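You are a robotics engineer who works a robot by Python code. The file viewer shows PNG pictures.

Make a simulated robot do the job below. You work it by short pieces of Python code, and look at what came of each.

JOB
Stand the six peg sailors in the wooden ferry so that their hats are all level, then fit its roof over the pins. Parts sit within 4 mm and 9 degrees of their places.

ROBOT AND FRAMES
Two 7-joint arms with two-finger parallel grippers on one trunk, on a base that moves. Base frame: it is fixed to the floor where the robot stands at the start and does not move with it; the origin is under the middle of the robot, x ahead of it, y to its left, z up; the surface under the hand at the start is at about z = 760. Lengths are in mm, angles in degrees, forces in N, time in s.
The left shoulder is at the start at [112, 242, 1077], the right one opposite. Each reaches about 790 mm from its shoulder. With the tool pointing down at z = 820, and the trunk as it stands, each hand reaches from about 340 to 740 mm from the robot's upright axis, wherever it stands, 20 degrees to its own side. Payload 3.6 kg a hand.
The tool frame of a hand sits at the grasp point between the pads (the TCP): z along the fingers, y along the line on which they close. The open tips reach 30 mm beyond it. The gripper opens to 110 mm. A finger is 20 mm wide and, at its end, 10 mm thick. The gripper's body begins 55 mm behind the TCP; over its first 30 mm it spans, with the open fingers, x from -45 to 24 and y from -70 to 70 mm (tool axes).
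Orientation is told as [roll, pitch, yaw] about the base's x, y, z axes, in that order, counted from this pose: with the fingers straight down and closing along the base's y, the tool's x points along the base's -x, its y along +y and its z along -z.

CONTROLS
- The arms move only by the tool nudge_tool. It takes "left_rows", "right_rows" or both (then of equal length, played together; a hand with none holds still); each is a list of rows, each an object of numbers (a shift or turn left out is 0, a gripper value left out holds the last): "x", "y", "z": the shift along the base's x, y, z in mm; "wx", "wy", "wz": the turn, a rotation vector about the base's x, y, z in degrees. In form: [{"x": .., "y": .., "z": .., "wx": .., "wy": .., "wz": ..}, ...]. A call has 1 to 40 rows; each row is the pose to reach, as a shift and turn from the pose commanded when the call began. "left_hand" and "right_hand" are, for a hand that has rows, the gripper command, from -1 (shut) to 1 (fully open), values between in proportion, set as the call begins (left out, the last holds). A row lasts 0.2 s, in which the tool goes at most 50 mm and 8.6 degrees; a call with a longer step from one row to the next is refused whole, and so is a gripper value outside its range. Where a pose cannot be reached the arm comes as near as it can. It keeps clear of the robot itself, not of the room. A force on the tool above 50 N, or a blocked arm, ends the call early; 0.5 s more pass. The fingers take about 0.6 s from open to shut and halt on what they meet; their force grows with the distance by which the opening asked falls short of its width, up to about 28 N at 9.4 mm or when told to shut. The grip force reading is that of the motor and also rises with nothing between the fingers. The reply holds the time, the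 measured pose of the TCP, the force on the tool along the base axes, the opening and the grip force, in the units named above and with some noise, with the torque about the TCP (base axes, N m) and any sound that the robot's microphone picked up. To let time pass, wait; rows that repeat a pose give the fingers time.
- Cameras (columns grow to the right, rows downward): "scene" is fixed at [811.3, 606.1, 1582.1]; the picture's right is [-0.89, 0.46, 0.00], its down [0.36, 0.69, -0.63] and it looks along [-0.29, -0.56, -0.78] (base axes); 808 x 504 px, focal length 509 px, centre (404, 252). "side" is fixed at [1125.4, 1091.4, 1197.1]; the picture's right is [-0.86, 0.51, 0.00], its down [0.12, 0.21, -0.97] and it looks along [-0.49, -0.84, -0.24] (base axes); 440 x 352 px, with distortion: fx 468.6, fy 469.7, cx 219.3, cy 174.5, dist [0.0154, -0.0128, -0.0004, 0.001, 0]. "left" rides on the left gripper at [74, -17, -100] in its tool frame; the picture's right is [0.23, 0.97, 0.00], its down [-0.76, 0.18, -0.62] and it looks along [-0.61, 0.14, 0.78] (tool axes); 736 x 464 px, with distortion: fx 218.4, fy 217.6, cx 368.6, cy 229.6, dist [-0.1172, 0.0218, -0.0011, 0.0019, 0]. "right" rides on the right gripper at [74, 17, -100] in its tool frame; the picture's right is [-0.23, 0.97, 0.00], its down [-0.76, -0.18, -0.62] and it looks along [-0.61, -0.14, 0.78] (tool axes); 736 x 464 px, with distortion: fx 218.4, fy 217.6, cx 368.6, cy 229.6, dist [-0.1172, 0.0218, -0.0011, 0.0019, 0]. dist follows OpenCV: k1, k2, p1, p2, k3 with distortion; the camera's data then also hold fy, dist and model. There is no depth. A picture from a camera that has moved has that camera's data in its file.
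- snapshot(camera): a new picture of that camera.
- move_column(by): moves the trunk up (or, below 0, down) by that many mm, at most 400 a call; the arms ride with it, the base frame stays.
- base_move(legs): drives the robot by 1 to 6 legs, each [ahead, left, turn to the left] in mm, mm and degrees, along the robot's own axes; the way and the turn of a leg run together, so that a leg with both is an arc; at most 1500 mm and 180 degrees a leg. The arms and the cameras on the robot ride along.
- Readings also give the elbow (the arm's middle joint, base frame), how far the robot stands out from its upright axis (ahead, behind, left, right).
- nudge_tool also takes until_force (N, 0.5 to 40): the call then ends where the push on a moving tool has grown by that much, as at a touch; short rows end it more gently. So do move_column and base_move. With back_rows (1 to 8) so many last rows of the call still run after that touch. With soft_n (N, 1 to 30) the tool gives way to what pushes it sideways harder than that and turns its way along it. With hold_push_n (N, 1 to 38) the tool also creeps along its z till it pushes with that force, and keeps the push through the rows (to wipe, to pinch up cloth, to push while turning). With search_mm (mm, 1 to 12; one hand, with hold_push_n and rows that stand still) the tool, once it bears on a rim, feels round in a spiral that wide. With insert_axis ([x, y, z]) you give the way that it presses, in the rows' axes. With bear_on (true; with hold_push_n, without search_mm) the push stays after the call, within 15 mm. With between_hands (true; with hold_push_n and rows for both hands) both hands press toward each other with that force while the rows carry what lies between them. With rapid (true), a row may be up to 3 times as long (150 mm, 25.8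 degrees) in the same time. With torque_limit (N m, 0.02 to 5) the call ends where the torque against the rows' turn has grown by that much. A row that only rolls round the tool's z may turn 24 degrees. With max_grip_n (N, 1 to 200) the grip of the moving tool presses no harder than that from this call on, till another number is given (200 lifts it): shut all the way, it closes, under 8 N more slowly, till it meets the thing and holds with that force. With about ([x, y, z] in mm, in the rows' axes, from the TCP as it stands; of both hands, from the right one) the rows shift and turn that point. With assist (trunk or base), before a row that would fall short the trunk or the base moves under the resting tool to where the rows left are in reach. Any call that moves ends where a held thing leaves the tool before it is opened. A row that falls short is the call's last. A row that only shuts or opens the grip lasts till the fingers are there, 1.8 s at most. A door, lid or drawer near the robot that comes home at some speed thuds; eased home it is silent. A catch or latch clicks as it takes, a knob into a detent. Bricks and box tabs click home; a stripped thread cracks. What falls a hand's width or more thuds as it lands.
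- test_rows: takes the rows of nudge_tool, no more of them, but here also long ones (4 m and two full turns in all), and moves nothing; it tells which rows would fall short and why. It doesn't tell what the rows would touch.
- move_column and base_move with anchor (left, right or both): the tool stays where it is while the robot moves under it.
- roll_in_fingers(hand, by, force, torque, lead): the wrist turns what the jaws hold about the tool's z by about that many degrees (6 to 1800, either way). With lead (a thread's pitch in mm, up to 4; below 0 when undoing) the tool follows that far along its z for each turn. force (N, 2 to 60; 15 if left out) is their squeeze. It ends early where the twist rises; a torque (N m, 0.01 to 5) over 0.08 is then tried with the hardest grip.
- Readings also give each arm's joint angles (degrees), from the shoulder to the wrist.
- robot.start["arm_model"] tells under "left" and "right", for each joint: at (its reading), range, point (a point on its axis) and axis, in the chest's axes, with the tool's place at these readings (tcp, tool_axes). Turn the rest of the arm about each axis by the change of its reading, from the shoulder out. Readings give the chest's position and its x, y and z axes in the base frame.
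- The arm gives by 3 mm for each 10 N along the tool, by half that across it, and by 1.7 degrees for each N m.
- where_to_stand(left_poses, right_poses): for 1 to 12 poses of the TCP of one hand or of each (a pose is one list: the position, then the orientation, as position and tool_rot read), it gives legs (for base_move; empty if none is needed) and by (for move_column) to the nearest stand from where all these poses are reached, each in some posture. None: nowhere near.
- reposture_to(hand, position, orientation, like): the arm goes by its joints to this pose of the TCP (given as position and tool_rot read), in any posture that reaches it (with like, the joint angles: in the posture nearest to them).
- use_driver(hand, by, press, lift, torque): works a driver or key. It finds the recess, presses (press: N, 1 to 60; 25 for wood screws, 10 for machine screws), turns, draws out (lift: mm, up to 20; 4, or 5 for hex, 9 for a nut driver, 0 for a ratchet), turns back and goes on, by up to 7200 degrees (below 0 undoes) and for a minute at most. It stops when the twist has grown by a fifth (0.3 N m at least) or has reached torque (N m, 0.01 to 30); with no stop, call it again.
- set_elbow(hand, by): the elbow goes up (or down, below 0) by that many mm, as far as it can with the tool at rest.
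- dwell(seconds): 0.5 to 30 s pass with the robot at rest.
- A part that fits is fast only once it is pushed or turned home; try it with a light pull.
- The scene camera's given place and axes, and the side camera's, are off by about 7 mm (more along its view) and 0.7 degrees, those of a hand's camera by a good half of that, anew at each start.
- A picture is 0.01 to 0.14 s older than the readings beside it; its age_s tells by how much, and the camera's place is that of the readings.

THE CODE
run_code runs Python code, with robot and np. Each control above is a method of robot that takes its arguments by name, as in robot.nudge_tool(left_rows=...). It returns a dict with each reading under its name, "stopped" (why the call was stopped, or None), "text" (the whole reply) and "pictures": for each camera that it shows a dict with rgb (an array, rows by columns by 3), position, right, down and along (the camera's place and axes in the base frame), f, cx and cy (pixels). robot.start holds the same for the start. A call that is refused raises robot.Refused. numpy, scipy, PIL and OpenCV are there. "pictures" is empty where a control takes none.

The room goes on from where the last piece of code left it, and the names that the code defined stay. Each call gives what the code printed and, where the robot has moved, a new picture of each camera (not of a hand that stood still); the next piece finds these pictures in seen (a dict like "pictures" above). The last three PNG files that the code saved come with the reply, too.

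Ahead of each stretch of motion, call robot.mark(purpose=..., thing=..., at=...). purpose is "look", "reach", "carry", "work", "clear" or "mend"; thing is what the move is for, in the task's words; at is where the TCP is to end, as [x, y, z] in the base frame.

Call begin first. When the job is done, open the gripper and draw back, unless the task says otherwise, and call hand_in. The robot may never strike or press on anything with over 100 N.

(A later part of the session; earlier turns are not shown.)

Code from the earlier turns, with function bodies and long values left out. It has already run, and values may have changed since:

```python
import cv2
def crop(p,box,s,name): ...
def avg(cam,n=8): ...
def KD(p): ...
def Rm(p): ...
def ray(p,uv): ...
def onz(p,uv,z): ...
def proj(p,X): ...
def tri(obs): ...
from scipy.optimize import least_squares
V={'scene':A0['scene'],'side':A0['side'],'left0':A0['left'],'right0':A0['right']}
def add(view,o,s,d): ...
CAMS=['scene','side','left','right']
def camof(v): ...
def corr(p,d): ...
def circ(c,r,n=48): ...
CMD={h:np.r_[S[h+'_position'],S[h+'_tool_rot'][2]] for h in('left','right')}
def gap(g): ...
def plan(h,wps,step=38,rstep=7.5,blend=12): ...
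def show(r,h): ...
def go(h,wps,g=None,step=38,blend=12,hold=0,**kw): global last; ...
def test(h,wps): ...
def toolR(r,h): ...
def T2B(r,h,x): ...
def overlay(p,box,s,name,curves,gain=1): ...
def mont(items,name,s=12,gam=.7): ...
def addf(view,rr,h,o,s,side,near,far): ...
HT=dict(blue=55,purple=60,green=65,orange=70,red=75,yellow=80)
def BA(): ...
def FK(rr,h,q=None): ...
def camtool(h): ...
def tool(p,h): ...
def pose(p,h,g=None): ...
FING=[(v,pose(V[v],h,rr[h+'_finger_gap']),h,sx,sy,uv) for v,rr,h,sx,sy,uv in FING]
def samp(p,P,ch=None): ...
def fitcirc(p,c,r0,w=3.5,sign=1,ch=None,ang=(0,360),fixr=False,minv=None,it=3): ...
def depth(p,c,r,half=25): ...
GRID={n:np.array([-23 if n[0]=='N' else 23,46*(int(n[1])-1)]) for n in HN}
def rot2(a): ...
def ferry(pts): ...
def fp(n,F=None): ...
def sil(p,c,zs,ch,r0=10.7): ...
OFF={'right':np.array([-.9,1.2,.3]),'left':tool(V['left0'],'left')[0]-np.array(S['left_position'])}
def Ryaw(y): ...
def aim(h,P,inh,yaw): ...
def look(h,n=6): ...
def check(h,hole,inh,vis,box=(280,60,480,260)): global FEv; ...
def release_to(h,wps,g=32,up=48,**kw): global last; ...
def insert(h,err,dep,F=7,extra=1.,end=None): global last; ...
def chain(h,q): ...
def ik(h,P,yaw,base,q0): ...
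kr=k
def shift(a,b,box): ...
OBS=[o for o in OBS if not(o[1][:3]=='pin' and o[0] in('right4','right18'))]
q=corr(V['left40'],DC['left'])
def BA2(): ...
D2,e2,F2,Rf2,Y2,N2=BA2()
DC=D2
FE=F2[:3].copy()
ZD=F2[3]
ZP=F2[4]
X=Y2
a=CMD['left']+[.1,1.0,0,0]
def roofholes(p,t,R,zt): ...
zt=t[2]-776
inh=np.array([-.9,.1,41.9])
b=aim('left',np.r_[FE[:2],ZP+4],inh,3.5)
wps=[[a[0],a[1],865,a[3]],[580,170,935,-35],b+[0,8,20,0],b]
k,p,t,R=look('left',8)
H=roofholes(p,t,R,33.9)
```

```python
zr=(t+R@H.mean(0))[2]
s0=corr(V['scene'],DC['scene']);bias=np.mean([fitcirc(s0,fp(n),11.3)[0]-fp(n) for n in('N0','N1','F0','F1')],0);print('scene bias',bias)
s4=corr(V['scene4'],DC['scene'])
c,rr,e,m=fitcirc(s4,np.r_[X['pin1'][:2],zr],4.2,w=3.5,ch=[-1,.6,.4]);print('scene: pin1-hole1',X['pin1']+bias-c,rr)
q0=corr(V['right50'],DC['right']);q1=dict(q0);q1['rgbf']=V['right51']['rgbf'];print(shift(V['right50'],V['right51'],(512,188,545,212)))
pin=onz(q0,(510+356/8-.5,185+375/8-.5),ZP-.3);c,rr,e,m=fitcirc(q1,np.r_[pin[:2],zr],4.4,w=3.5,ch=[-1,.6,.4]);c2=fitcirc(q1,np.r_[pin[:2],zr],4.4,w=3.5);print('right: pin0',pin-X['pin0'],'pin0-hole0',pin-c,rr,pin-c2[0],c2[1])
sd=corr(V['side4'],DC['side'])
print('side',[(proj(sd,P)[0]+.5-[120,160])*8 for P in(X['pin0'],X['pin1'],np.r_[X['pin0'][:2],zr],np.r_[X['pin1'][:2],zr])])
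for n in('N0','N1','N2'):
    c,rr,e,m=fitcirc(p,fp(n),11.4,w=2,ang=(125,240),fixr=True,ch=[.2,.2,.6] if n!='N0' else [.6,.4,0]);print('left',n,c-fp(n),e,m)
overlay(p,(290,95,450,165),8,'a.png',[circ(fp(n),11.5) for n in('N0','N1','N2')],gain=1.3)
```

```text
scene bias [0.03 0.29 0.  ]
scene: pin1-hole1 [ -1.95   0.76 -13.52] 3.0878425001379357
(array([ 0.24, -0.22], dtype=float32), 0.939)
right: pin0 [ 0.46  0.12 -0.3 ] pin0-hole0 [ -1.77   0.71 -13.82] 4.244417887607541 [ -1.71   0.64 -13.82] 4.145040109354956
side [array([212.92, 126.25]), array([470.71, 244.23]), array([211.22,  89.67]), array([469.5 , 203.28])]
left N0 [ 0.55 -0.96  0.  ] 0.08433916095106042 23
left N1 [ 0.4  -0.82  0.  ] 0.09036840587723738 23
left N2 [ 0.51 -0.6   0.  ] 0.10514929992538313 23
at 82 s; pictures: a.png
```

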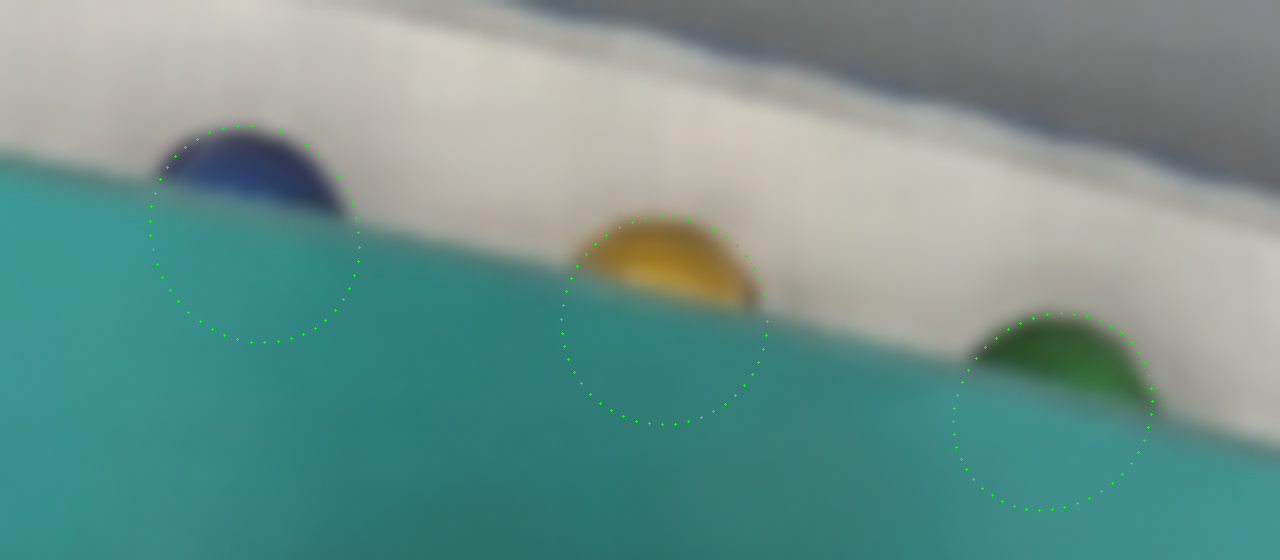

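```python
r=go('left',[CMD['left']+[-1.1,.8,-3,.27]],step=4)
def roofcheck():
    global k,p,t,R
    k,p,t,R=look('left',8);H=roofholes(p,t,R,33.9);Hb=t+H@R.T
    d=np.mean([fitcirc(p,fp(n),11.4,w=2.5,ang=(125,240),fixr=True,ch=[.2,.2,.6] if n!='N0' else [.6,.4,0])[0]-fp(n) for n in('N0','N1','N2')],0)-[.2,0,0];print('rim offset',d)
    for h_,n in zip(Hb,('pin0','pin1')): print('left:',n,X[n]+d-h_+[0,0,8])
    s4=corr(avg('scene',8),DC['scene']);c=fitcirc(s4,np.r_[X['pin1'][:2],Hb[1,2]],4.2,w=3.5,ch=[-1,.6,.4])[0];print('scene: pin1',X['pin1']+bias-c)
    q1['rgbf']=avg('right',8)['rgbf'];print(shift(V['right50'],q1,(512,188,545,212)));c=fitcirc(q1,np.r_[pin[:2],Hb[0,2]],4.4,w=3.5)[0];print('right: pin0',pin-c)
roofcheck()
```

```text
t 83.5 stop None | pos [636.6, -47.9, 914.1] rot [-0.2, 0.1, 3.7] F [0.4, -0.7, -1.3] gap 30.9 grip 28.2 q [110.5, 20.3, -93.5, 80.8, 130.2, -108.3, 112.6] elbow [529.7, 219.7, 1106.5] chest [143.3, -14.5, 1081.6]
left45 tcp [637.73 -48.44 913.84] cmd err [-0.2   0.45  1.92] [-0.18  0.01  3.72]
  hole [ -0.94 -95.07  33.9 ] 4.25 0.1
  hole [-0.92 95.06 33.9 ] 4.09 0.1
  mid [-0.93 -0.   33.9 ] dist 190.13371914175514 ang 0.006480335338683767
rim offset [0.29 0.03 0.  ]
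left: pin0 [-0.46 -1.47 -2.02]
left: pin1 [-0.03 -1.57 -1.43]
scene: pin1 [ 0.47 -1.33 -9.43]
(array([ 0.2, -0.2], dtype=float32), 0.937)
right: pin0 [ -1.5   -1.61 -10.32]
at 83 s; pictures: scene, left, side
```

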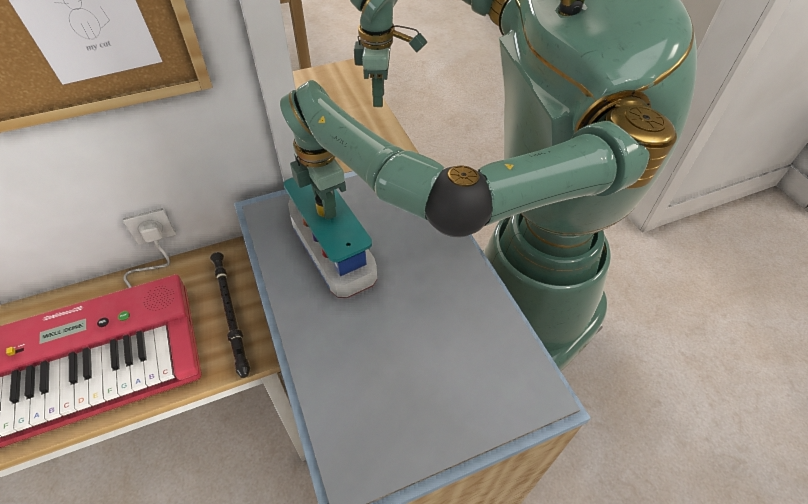

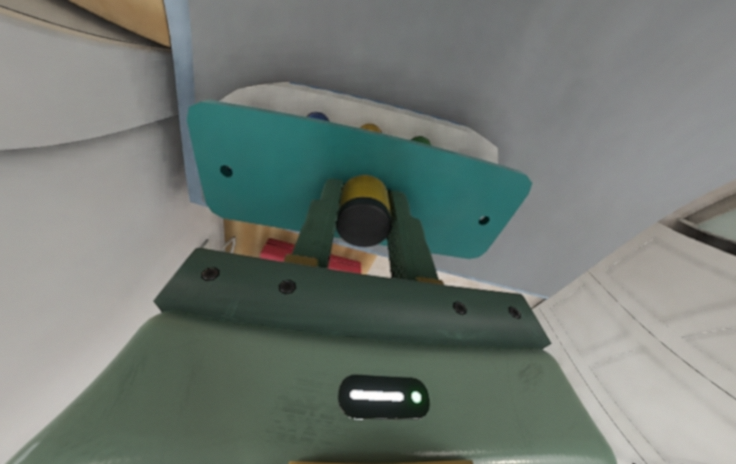

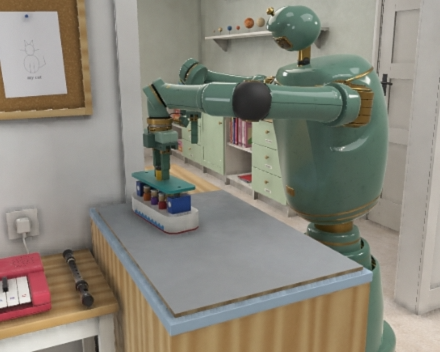

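```python
rows=[dict(x=-.15,y=-1.35,z=float(z),wz=-.12) for z in(0,-.3,-1,-2,-3.2,-5,-8,-11.5,-15,-17,-18.5,-20)]
r=last=robot.nudge_tool(left_rows=rows,until_force=7);show(r,'left')
c0=CMD['left'].copy();CMD['left']=c0+[-.15,-1.35,-20,-.12]
k,p,t,R=look('left',8);print('underside',(t+R@inh)[2])
mont([(V[k],(180,90,550,270))],'a.png',s=4,gam=.8)
mont([(avg('side',8),(120,160,210,235))],'c.png',s=12,gam=.9)
```

```text
t 86.5 stop stopped in row 12 (left hand): the force on the tool changed by as much as was asked; the commanded pose now lies on the row's line, as far along as the tool got | pos [637.9, -50.4, 896.9] rot [-0.1, 0.1, 3.7] F [-0.3, 1.3, 0.1] gap 30.9 grip 28.0 q [108.7, 20.0, -93.7, 80.4, 128.1, -106.9, 111.8] elbow [530.8, 218.5, 1097.7] chest [143.1, -14.5, 1081.6]
left46 tcp [637.49 -50.21 898.33] cmd err [-0.29  0.03  6.41] [0.   0.06 3.82]
underside 856.4259672823086
at 86 s; pictures: scene, left, side, a.png, c.png
```

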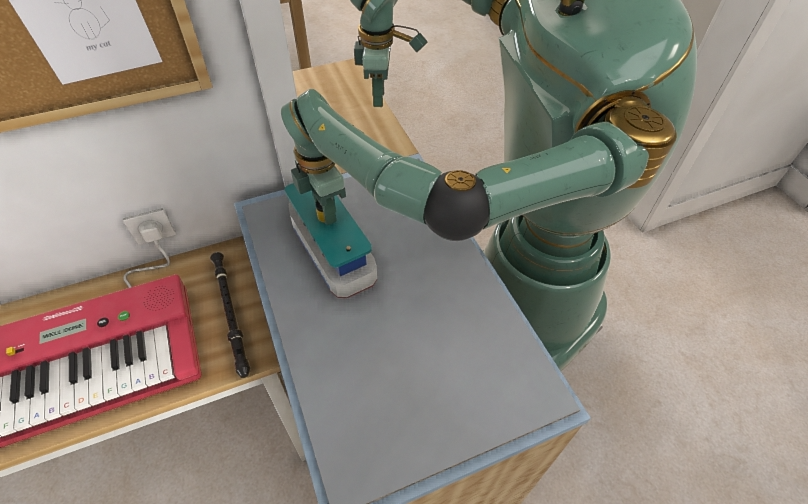

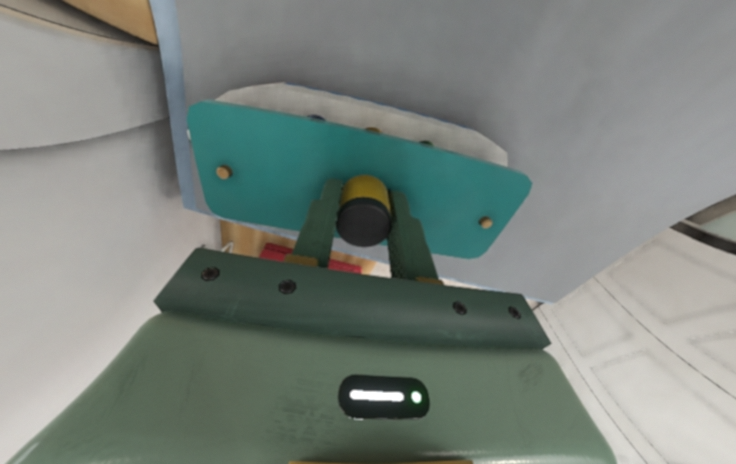

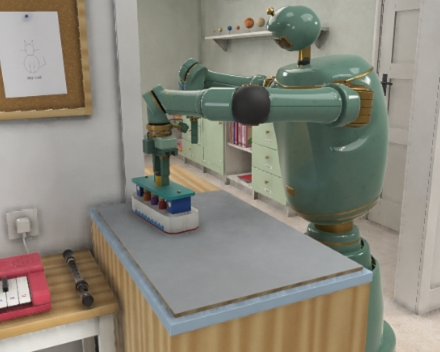

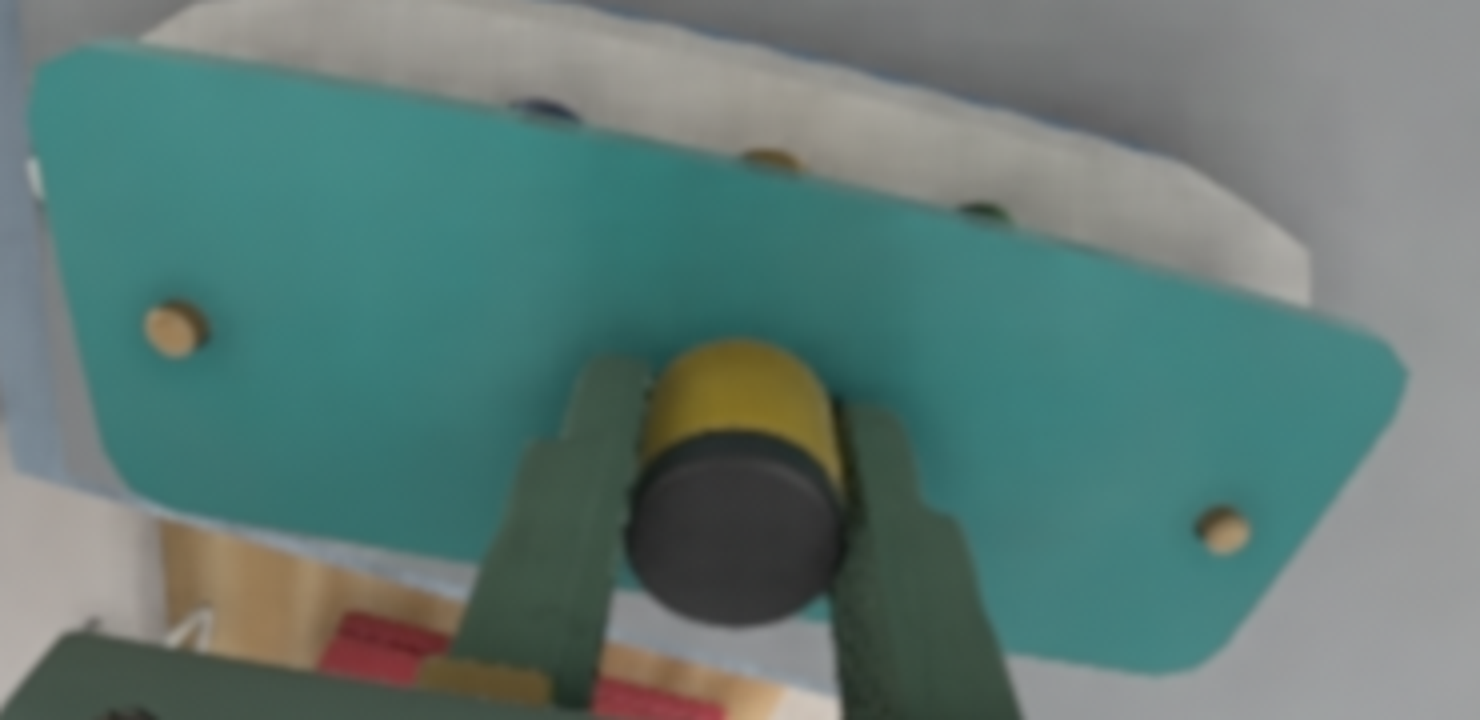

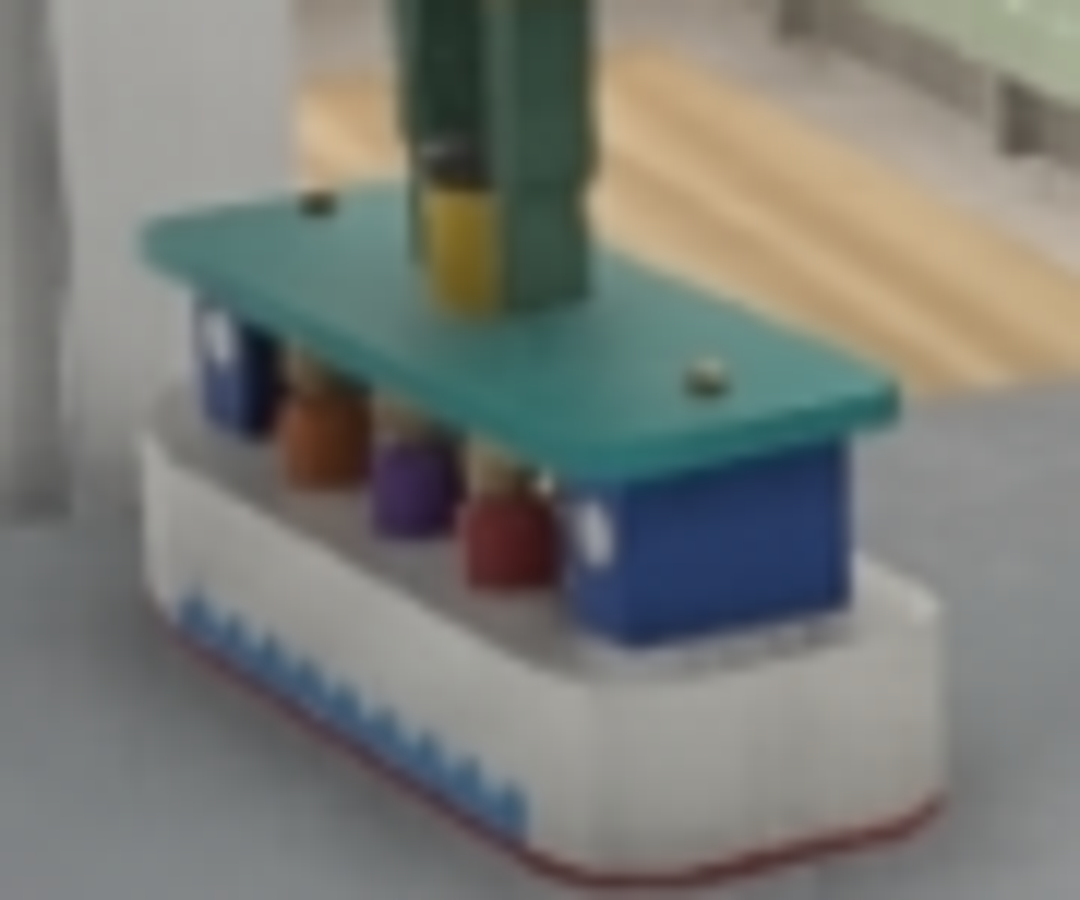

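```python
CMD['left'][2]=896
robot.mark(purpose='clear',thing='roof',at=[540,110,1010])
r=go('left',[CMD['left']],g=70)
c=CMD['left'].copy()
r=go('left',[c+[0,0,62,0],[540,110,1010,0]],blend=12)
V['scene5']=avg('scene',10);V['side5']=avg('side',10);V['right52']=avg('right',8)
crop(V['scene5'],(275,165,390,305),8,'a.png');crop(V['side5'],(120,160,210,240),12,'b.png');mont([(V['right52'],(470,20,736,290))],'c.png',s=4,gam=.8)
print(shift(V['scene'],V['scene5'],(325,277,382,302)))
```

```text
t 87.0 stop None | pos [637.5, -50.4, 897.4] rot [-0.1, 0.2, 3.7] F [0.0, 0.1, 0.9] gap 70.4 grip 0.1 q [108.7, 19.9, -93.8, 80.5, 128.1, -106.8, 111.9] elbow [528.8, 216.4, 1092.1] chest [143.2, -14.5, 1081.6]
t 89.4 stop None | pos [538.3, 110.9, 1013.3] rot [0.0, -0.1, 0.1] F [0.6, 0.8, -0.1] gap 70.4 grip 0.0 q [130.0, 51.6, -95.4, 118.1, 149.8, -117.2, 120.1] elbow [465.5, 387.6, 1165.8] chest [142.9, -14.4, 1081.6]
(array([-0.1 ,  0.23], dtype=float32), 0.951)
at 89 s; pictures: scene, left, side, a.png, b.png, c.png
```

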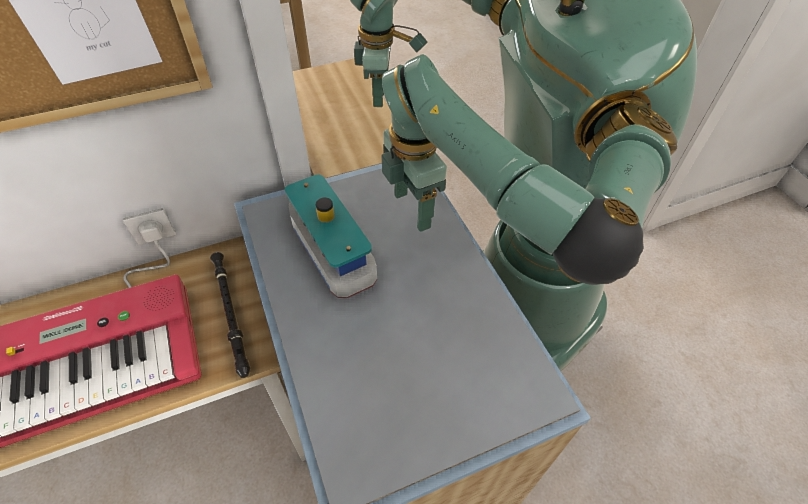

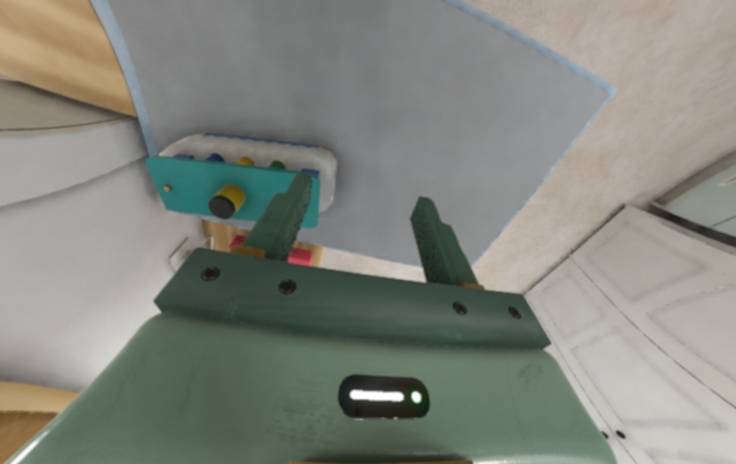

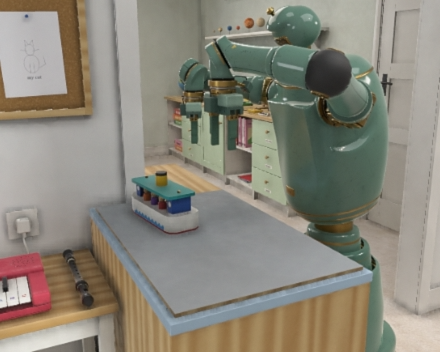

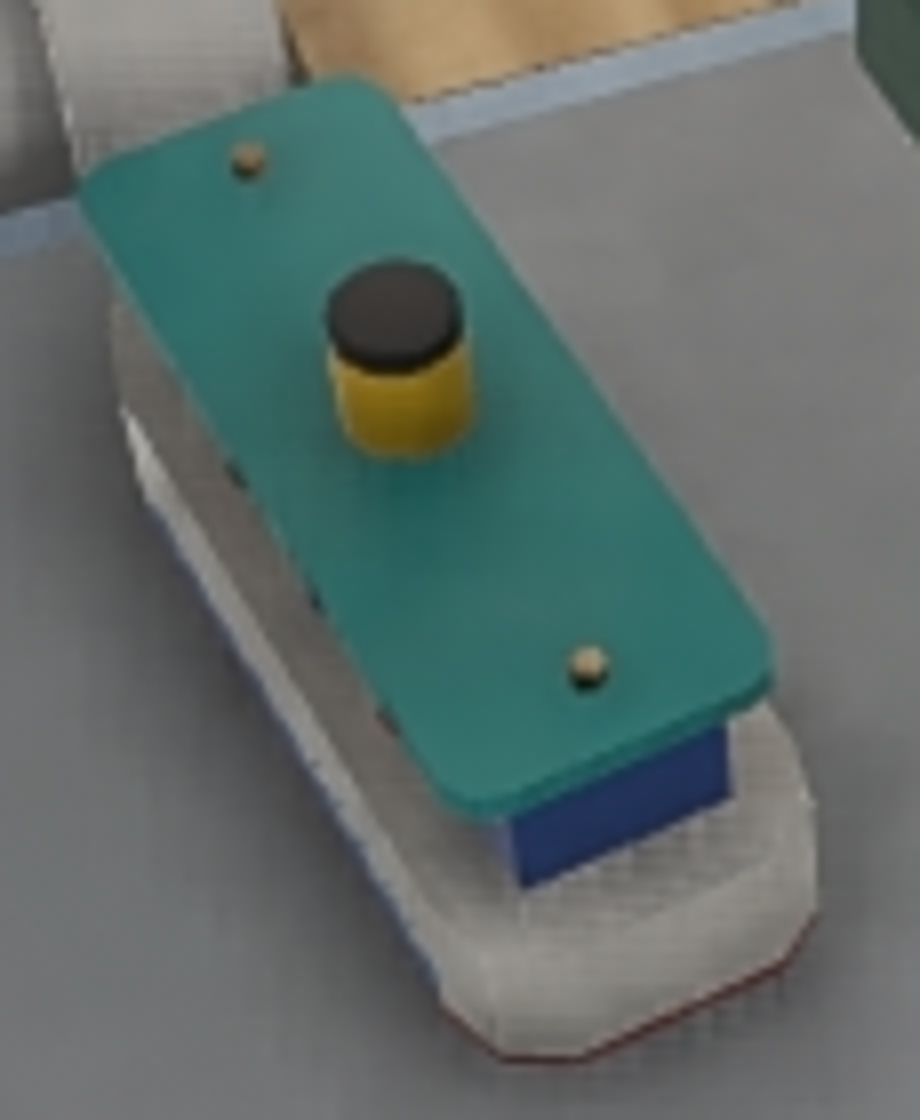

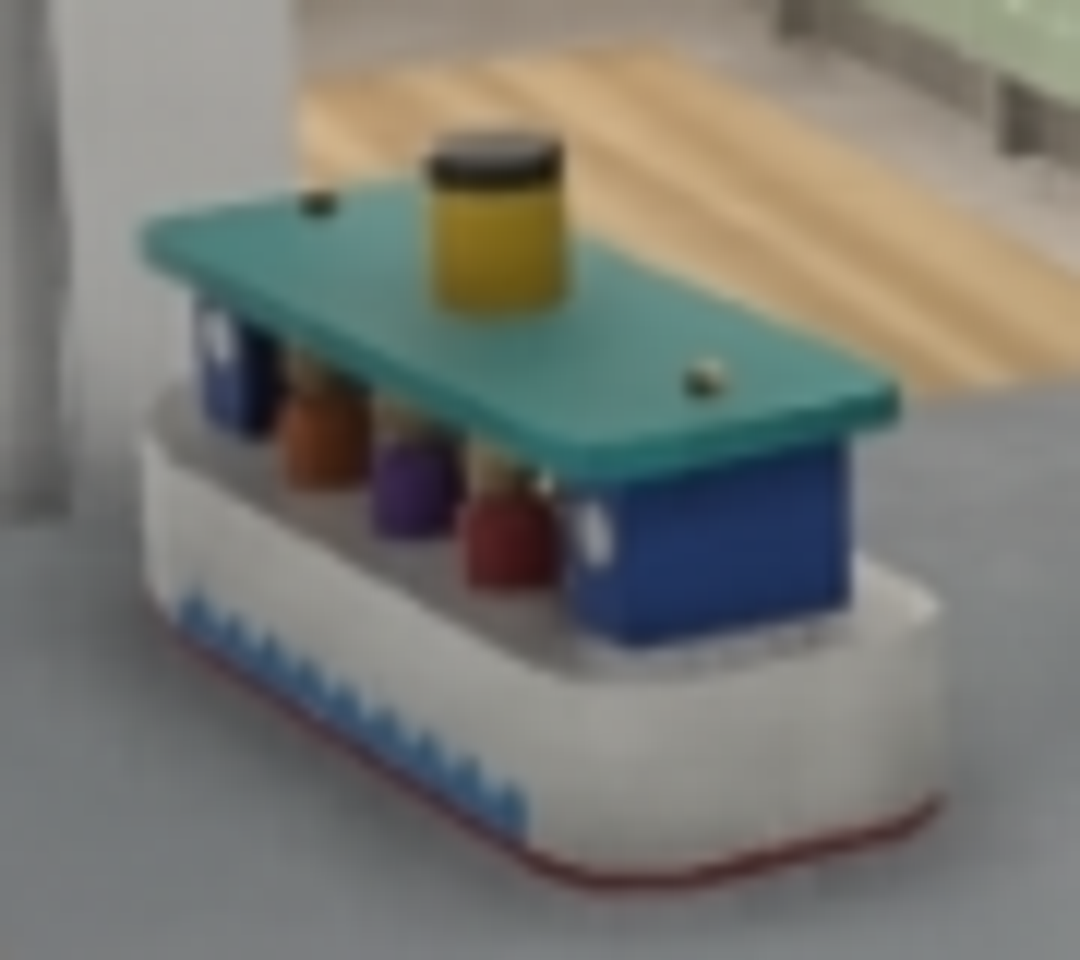

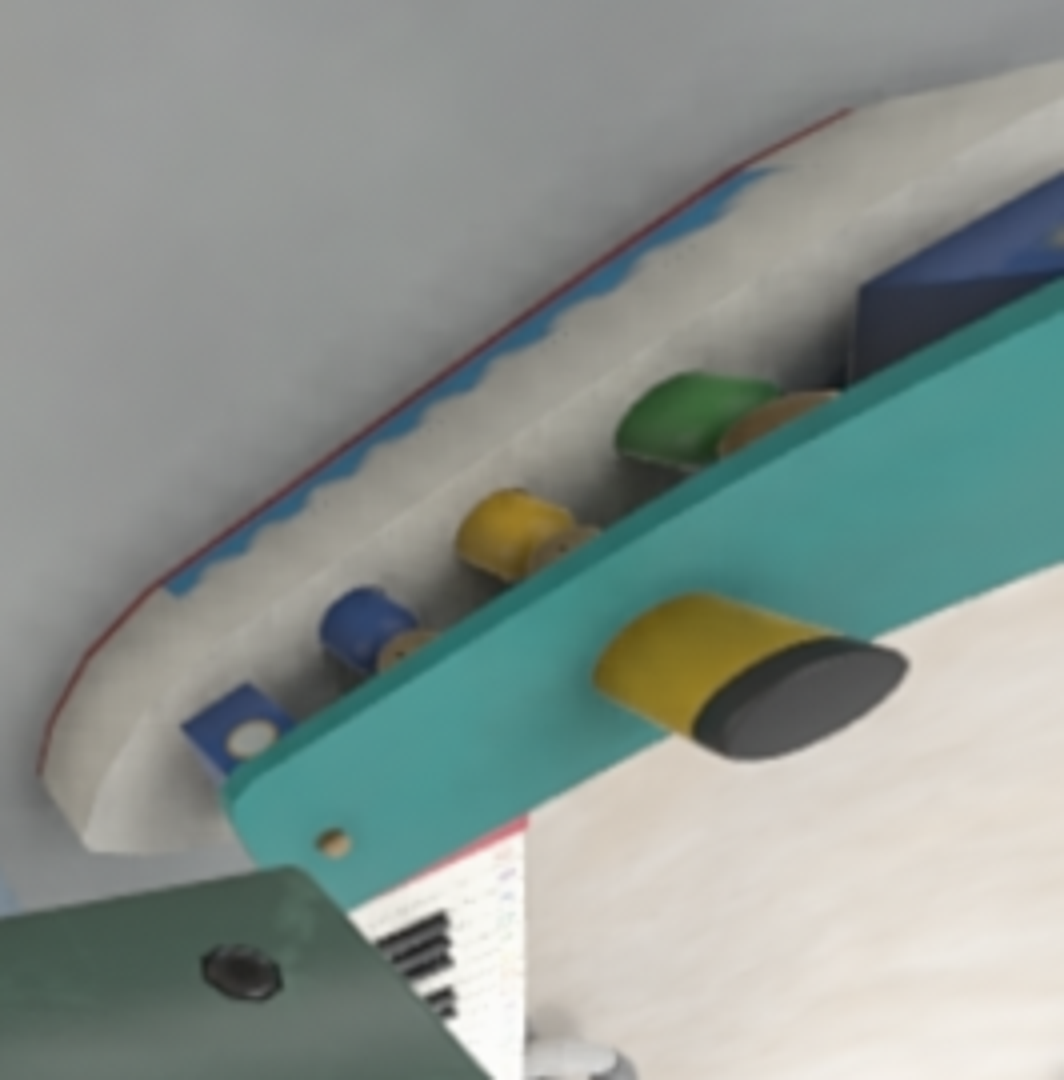

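```python
def W_(v): return corr(V[v],DC[camof(v)]+(N2[v] if v in N2 else 0))
def px(o,s,u,v): return np.array([o[0]+u/s-.5,o[1]+v/s-.5])
print('cabin top',tri([(W_('right18'),px((280,60),6,325,190)),(W_('right23'),px((280,60),6,1033,77)),(W_('right19'),px((280,100),6,228,12))]))
print('cabin top',tri([(W_('right18'),px((280,60),6,783,533)),(W_('right23'),np.array([510,134.])),(W_('right19'),px((280,100),6,846,450)),(W_('scene'),px((285,170),10,472,841))]))
f_,e=tri([(W_('scene5'),px((275,165),8,395,307)),(W_('side5'),px((120,160),12,495,149)),(W_('right52'),px((470,20),4,814,705))]);print('funnel top',f_,e,'underside',f_[2]-(X['fun'][2]-768))
```

```text
cabin top (array([605.79,  30.39, 855.7 ]), [array([-0.1,  0.9]), array([0.1, 0.2]), array([-0.1, -1.5])])
cabin top (array([660.58,  33.85, 854.8 ]), [array([ 0.3, -0. ]), array([-0.3,  1.2]), array([ 0.2, -1.8]), array([ 0. , -0.1])])
funnel top [638.62 -48.81 899.76] [array([-0.2,  0.2]), array([ 0.1, -0.2]), array([-0.5, -0.2])] underside 856.8374606670383
at 89 s; pictures: none, as the robot has not moved
```

Request:
hand_in()

```text
Handed in.
```

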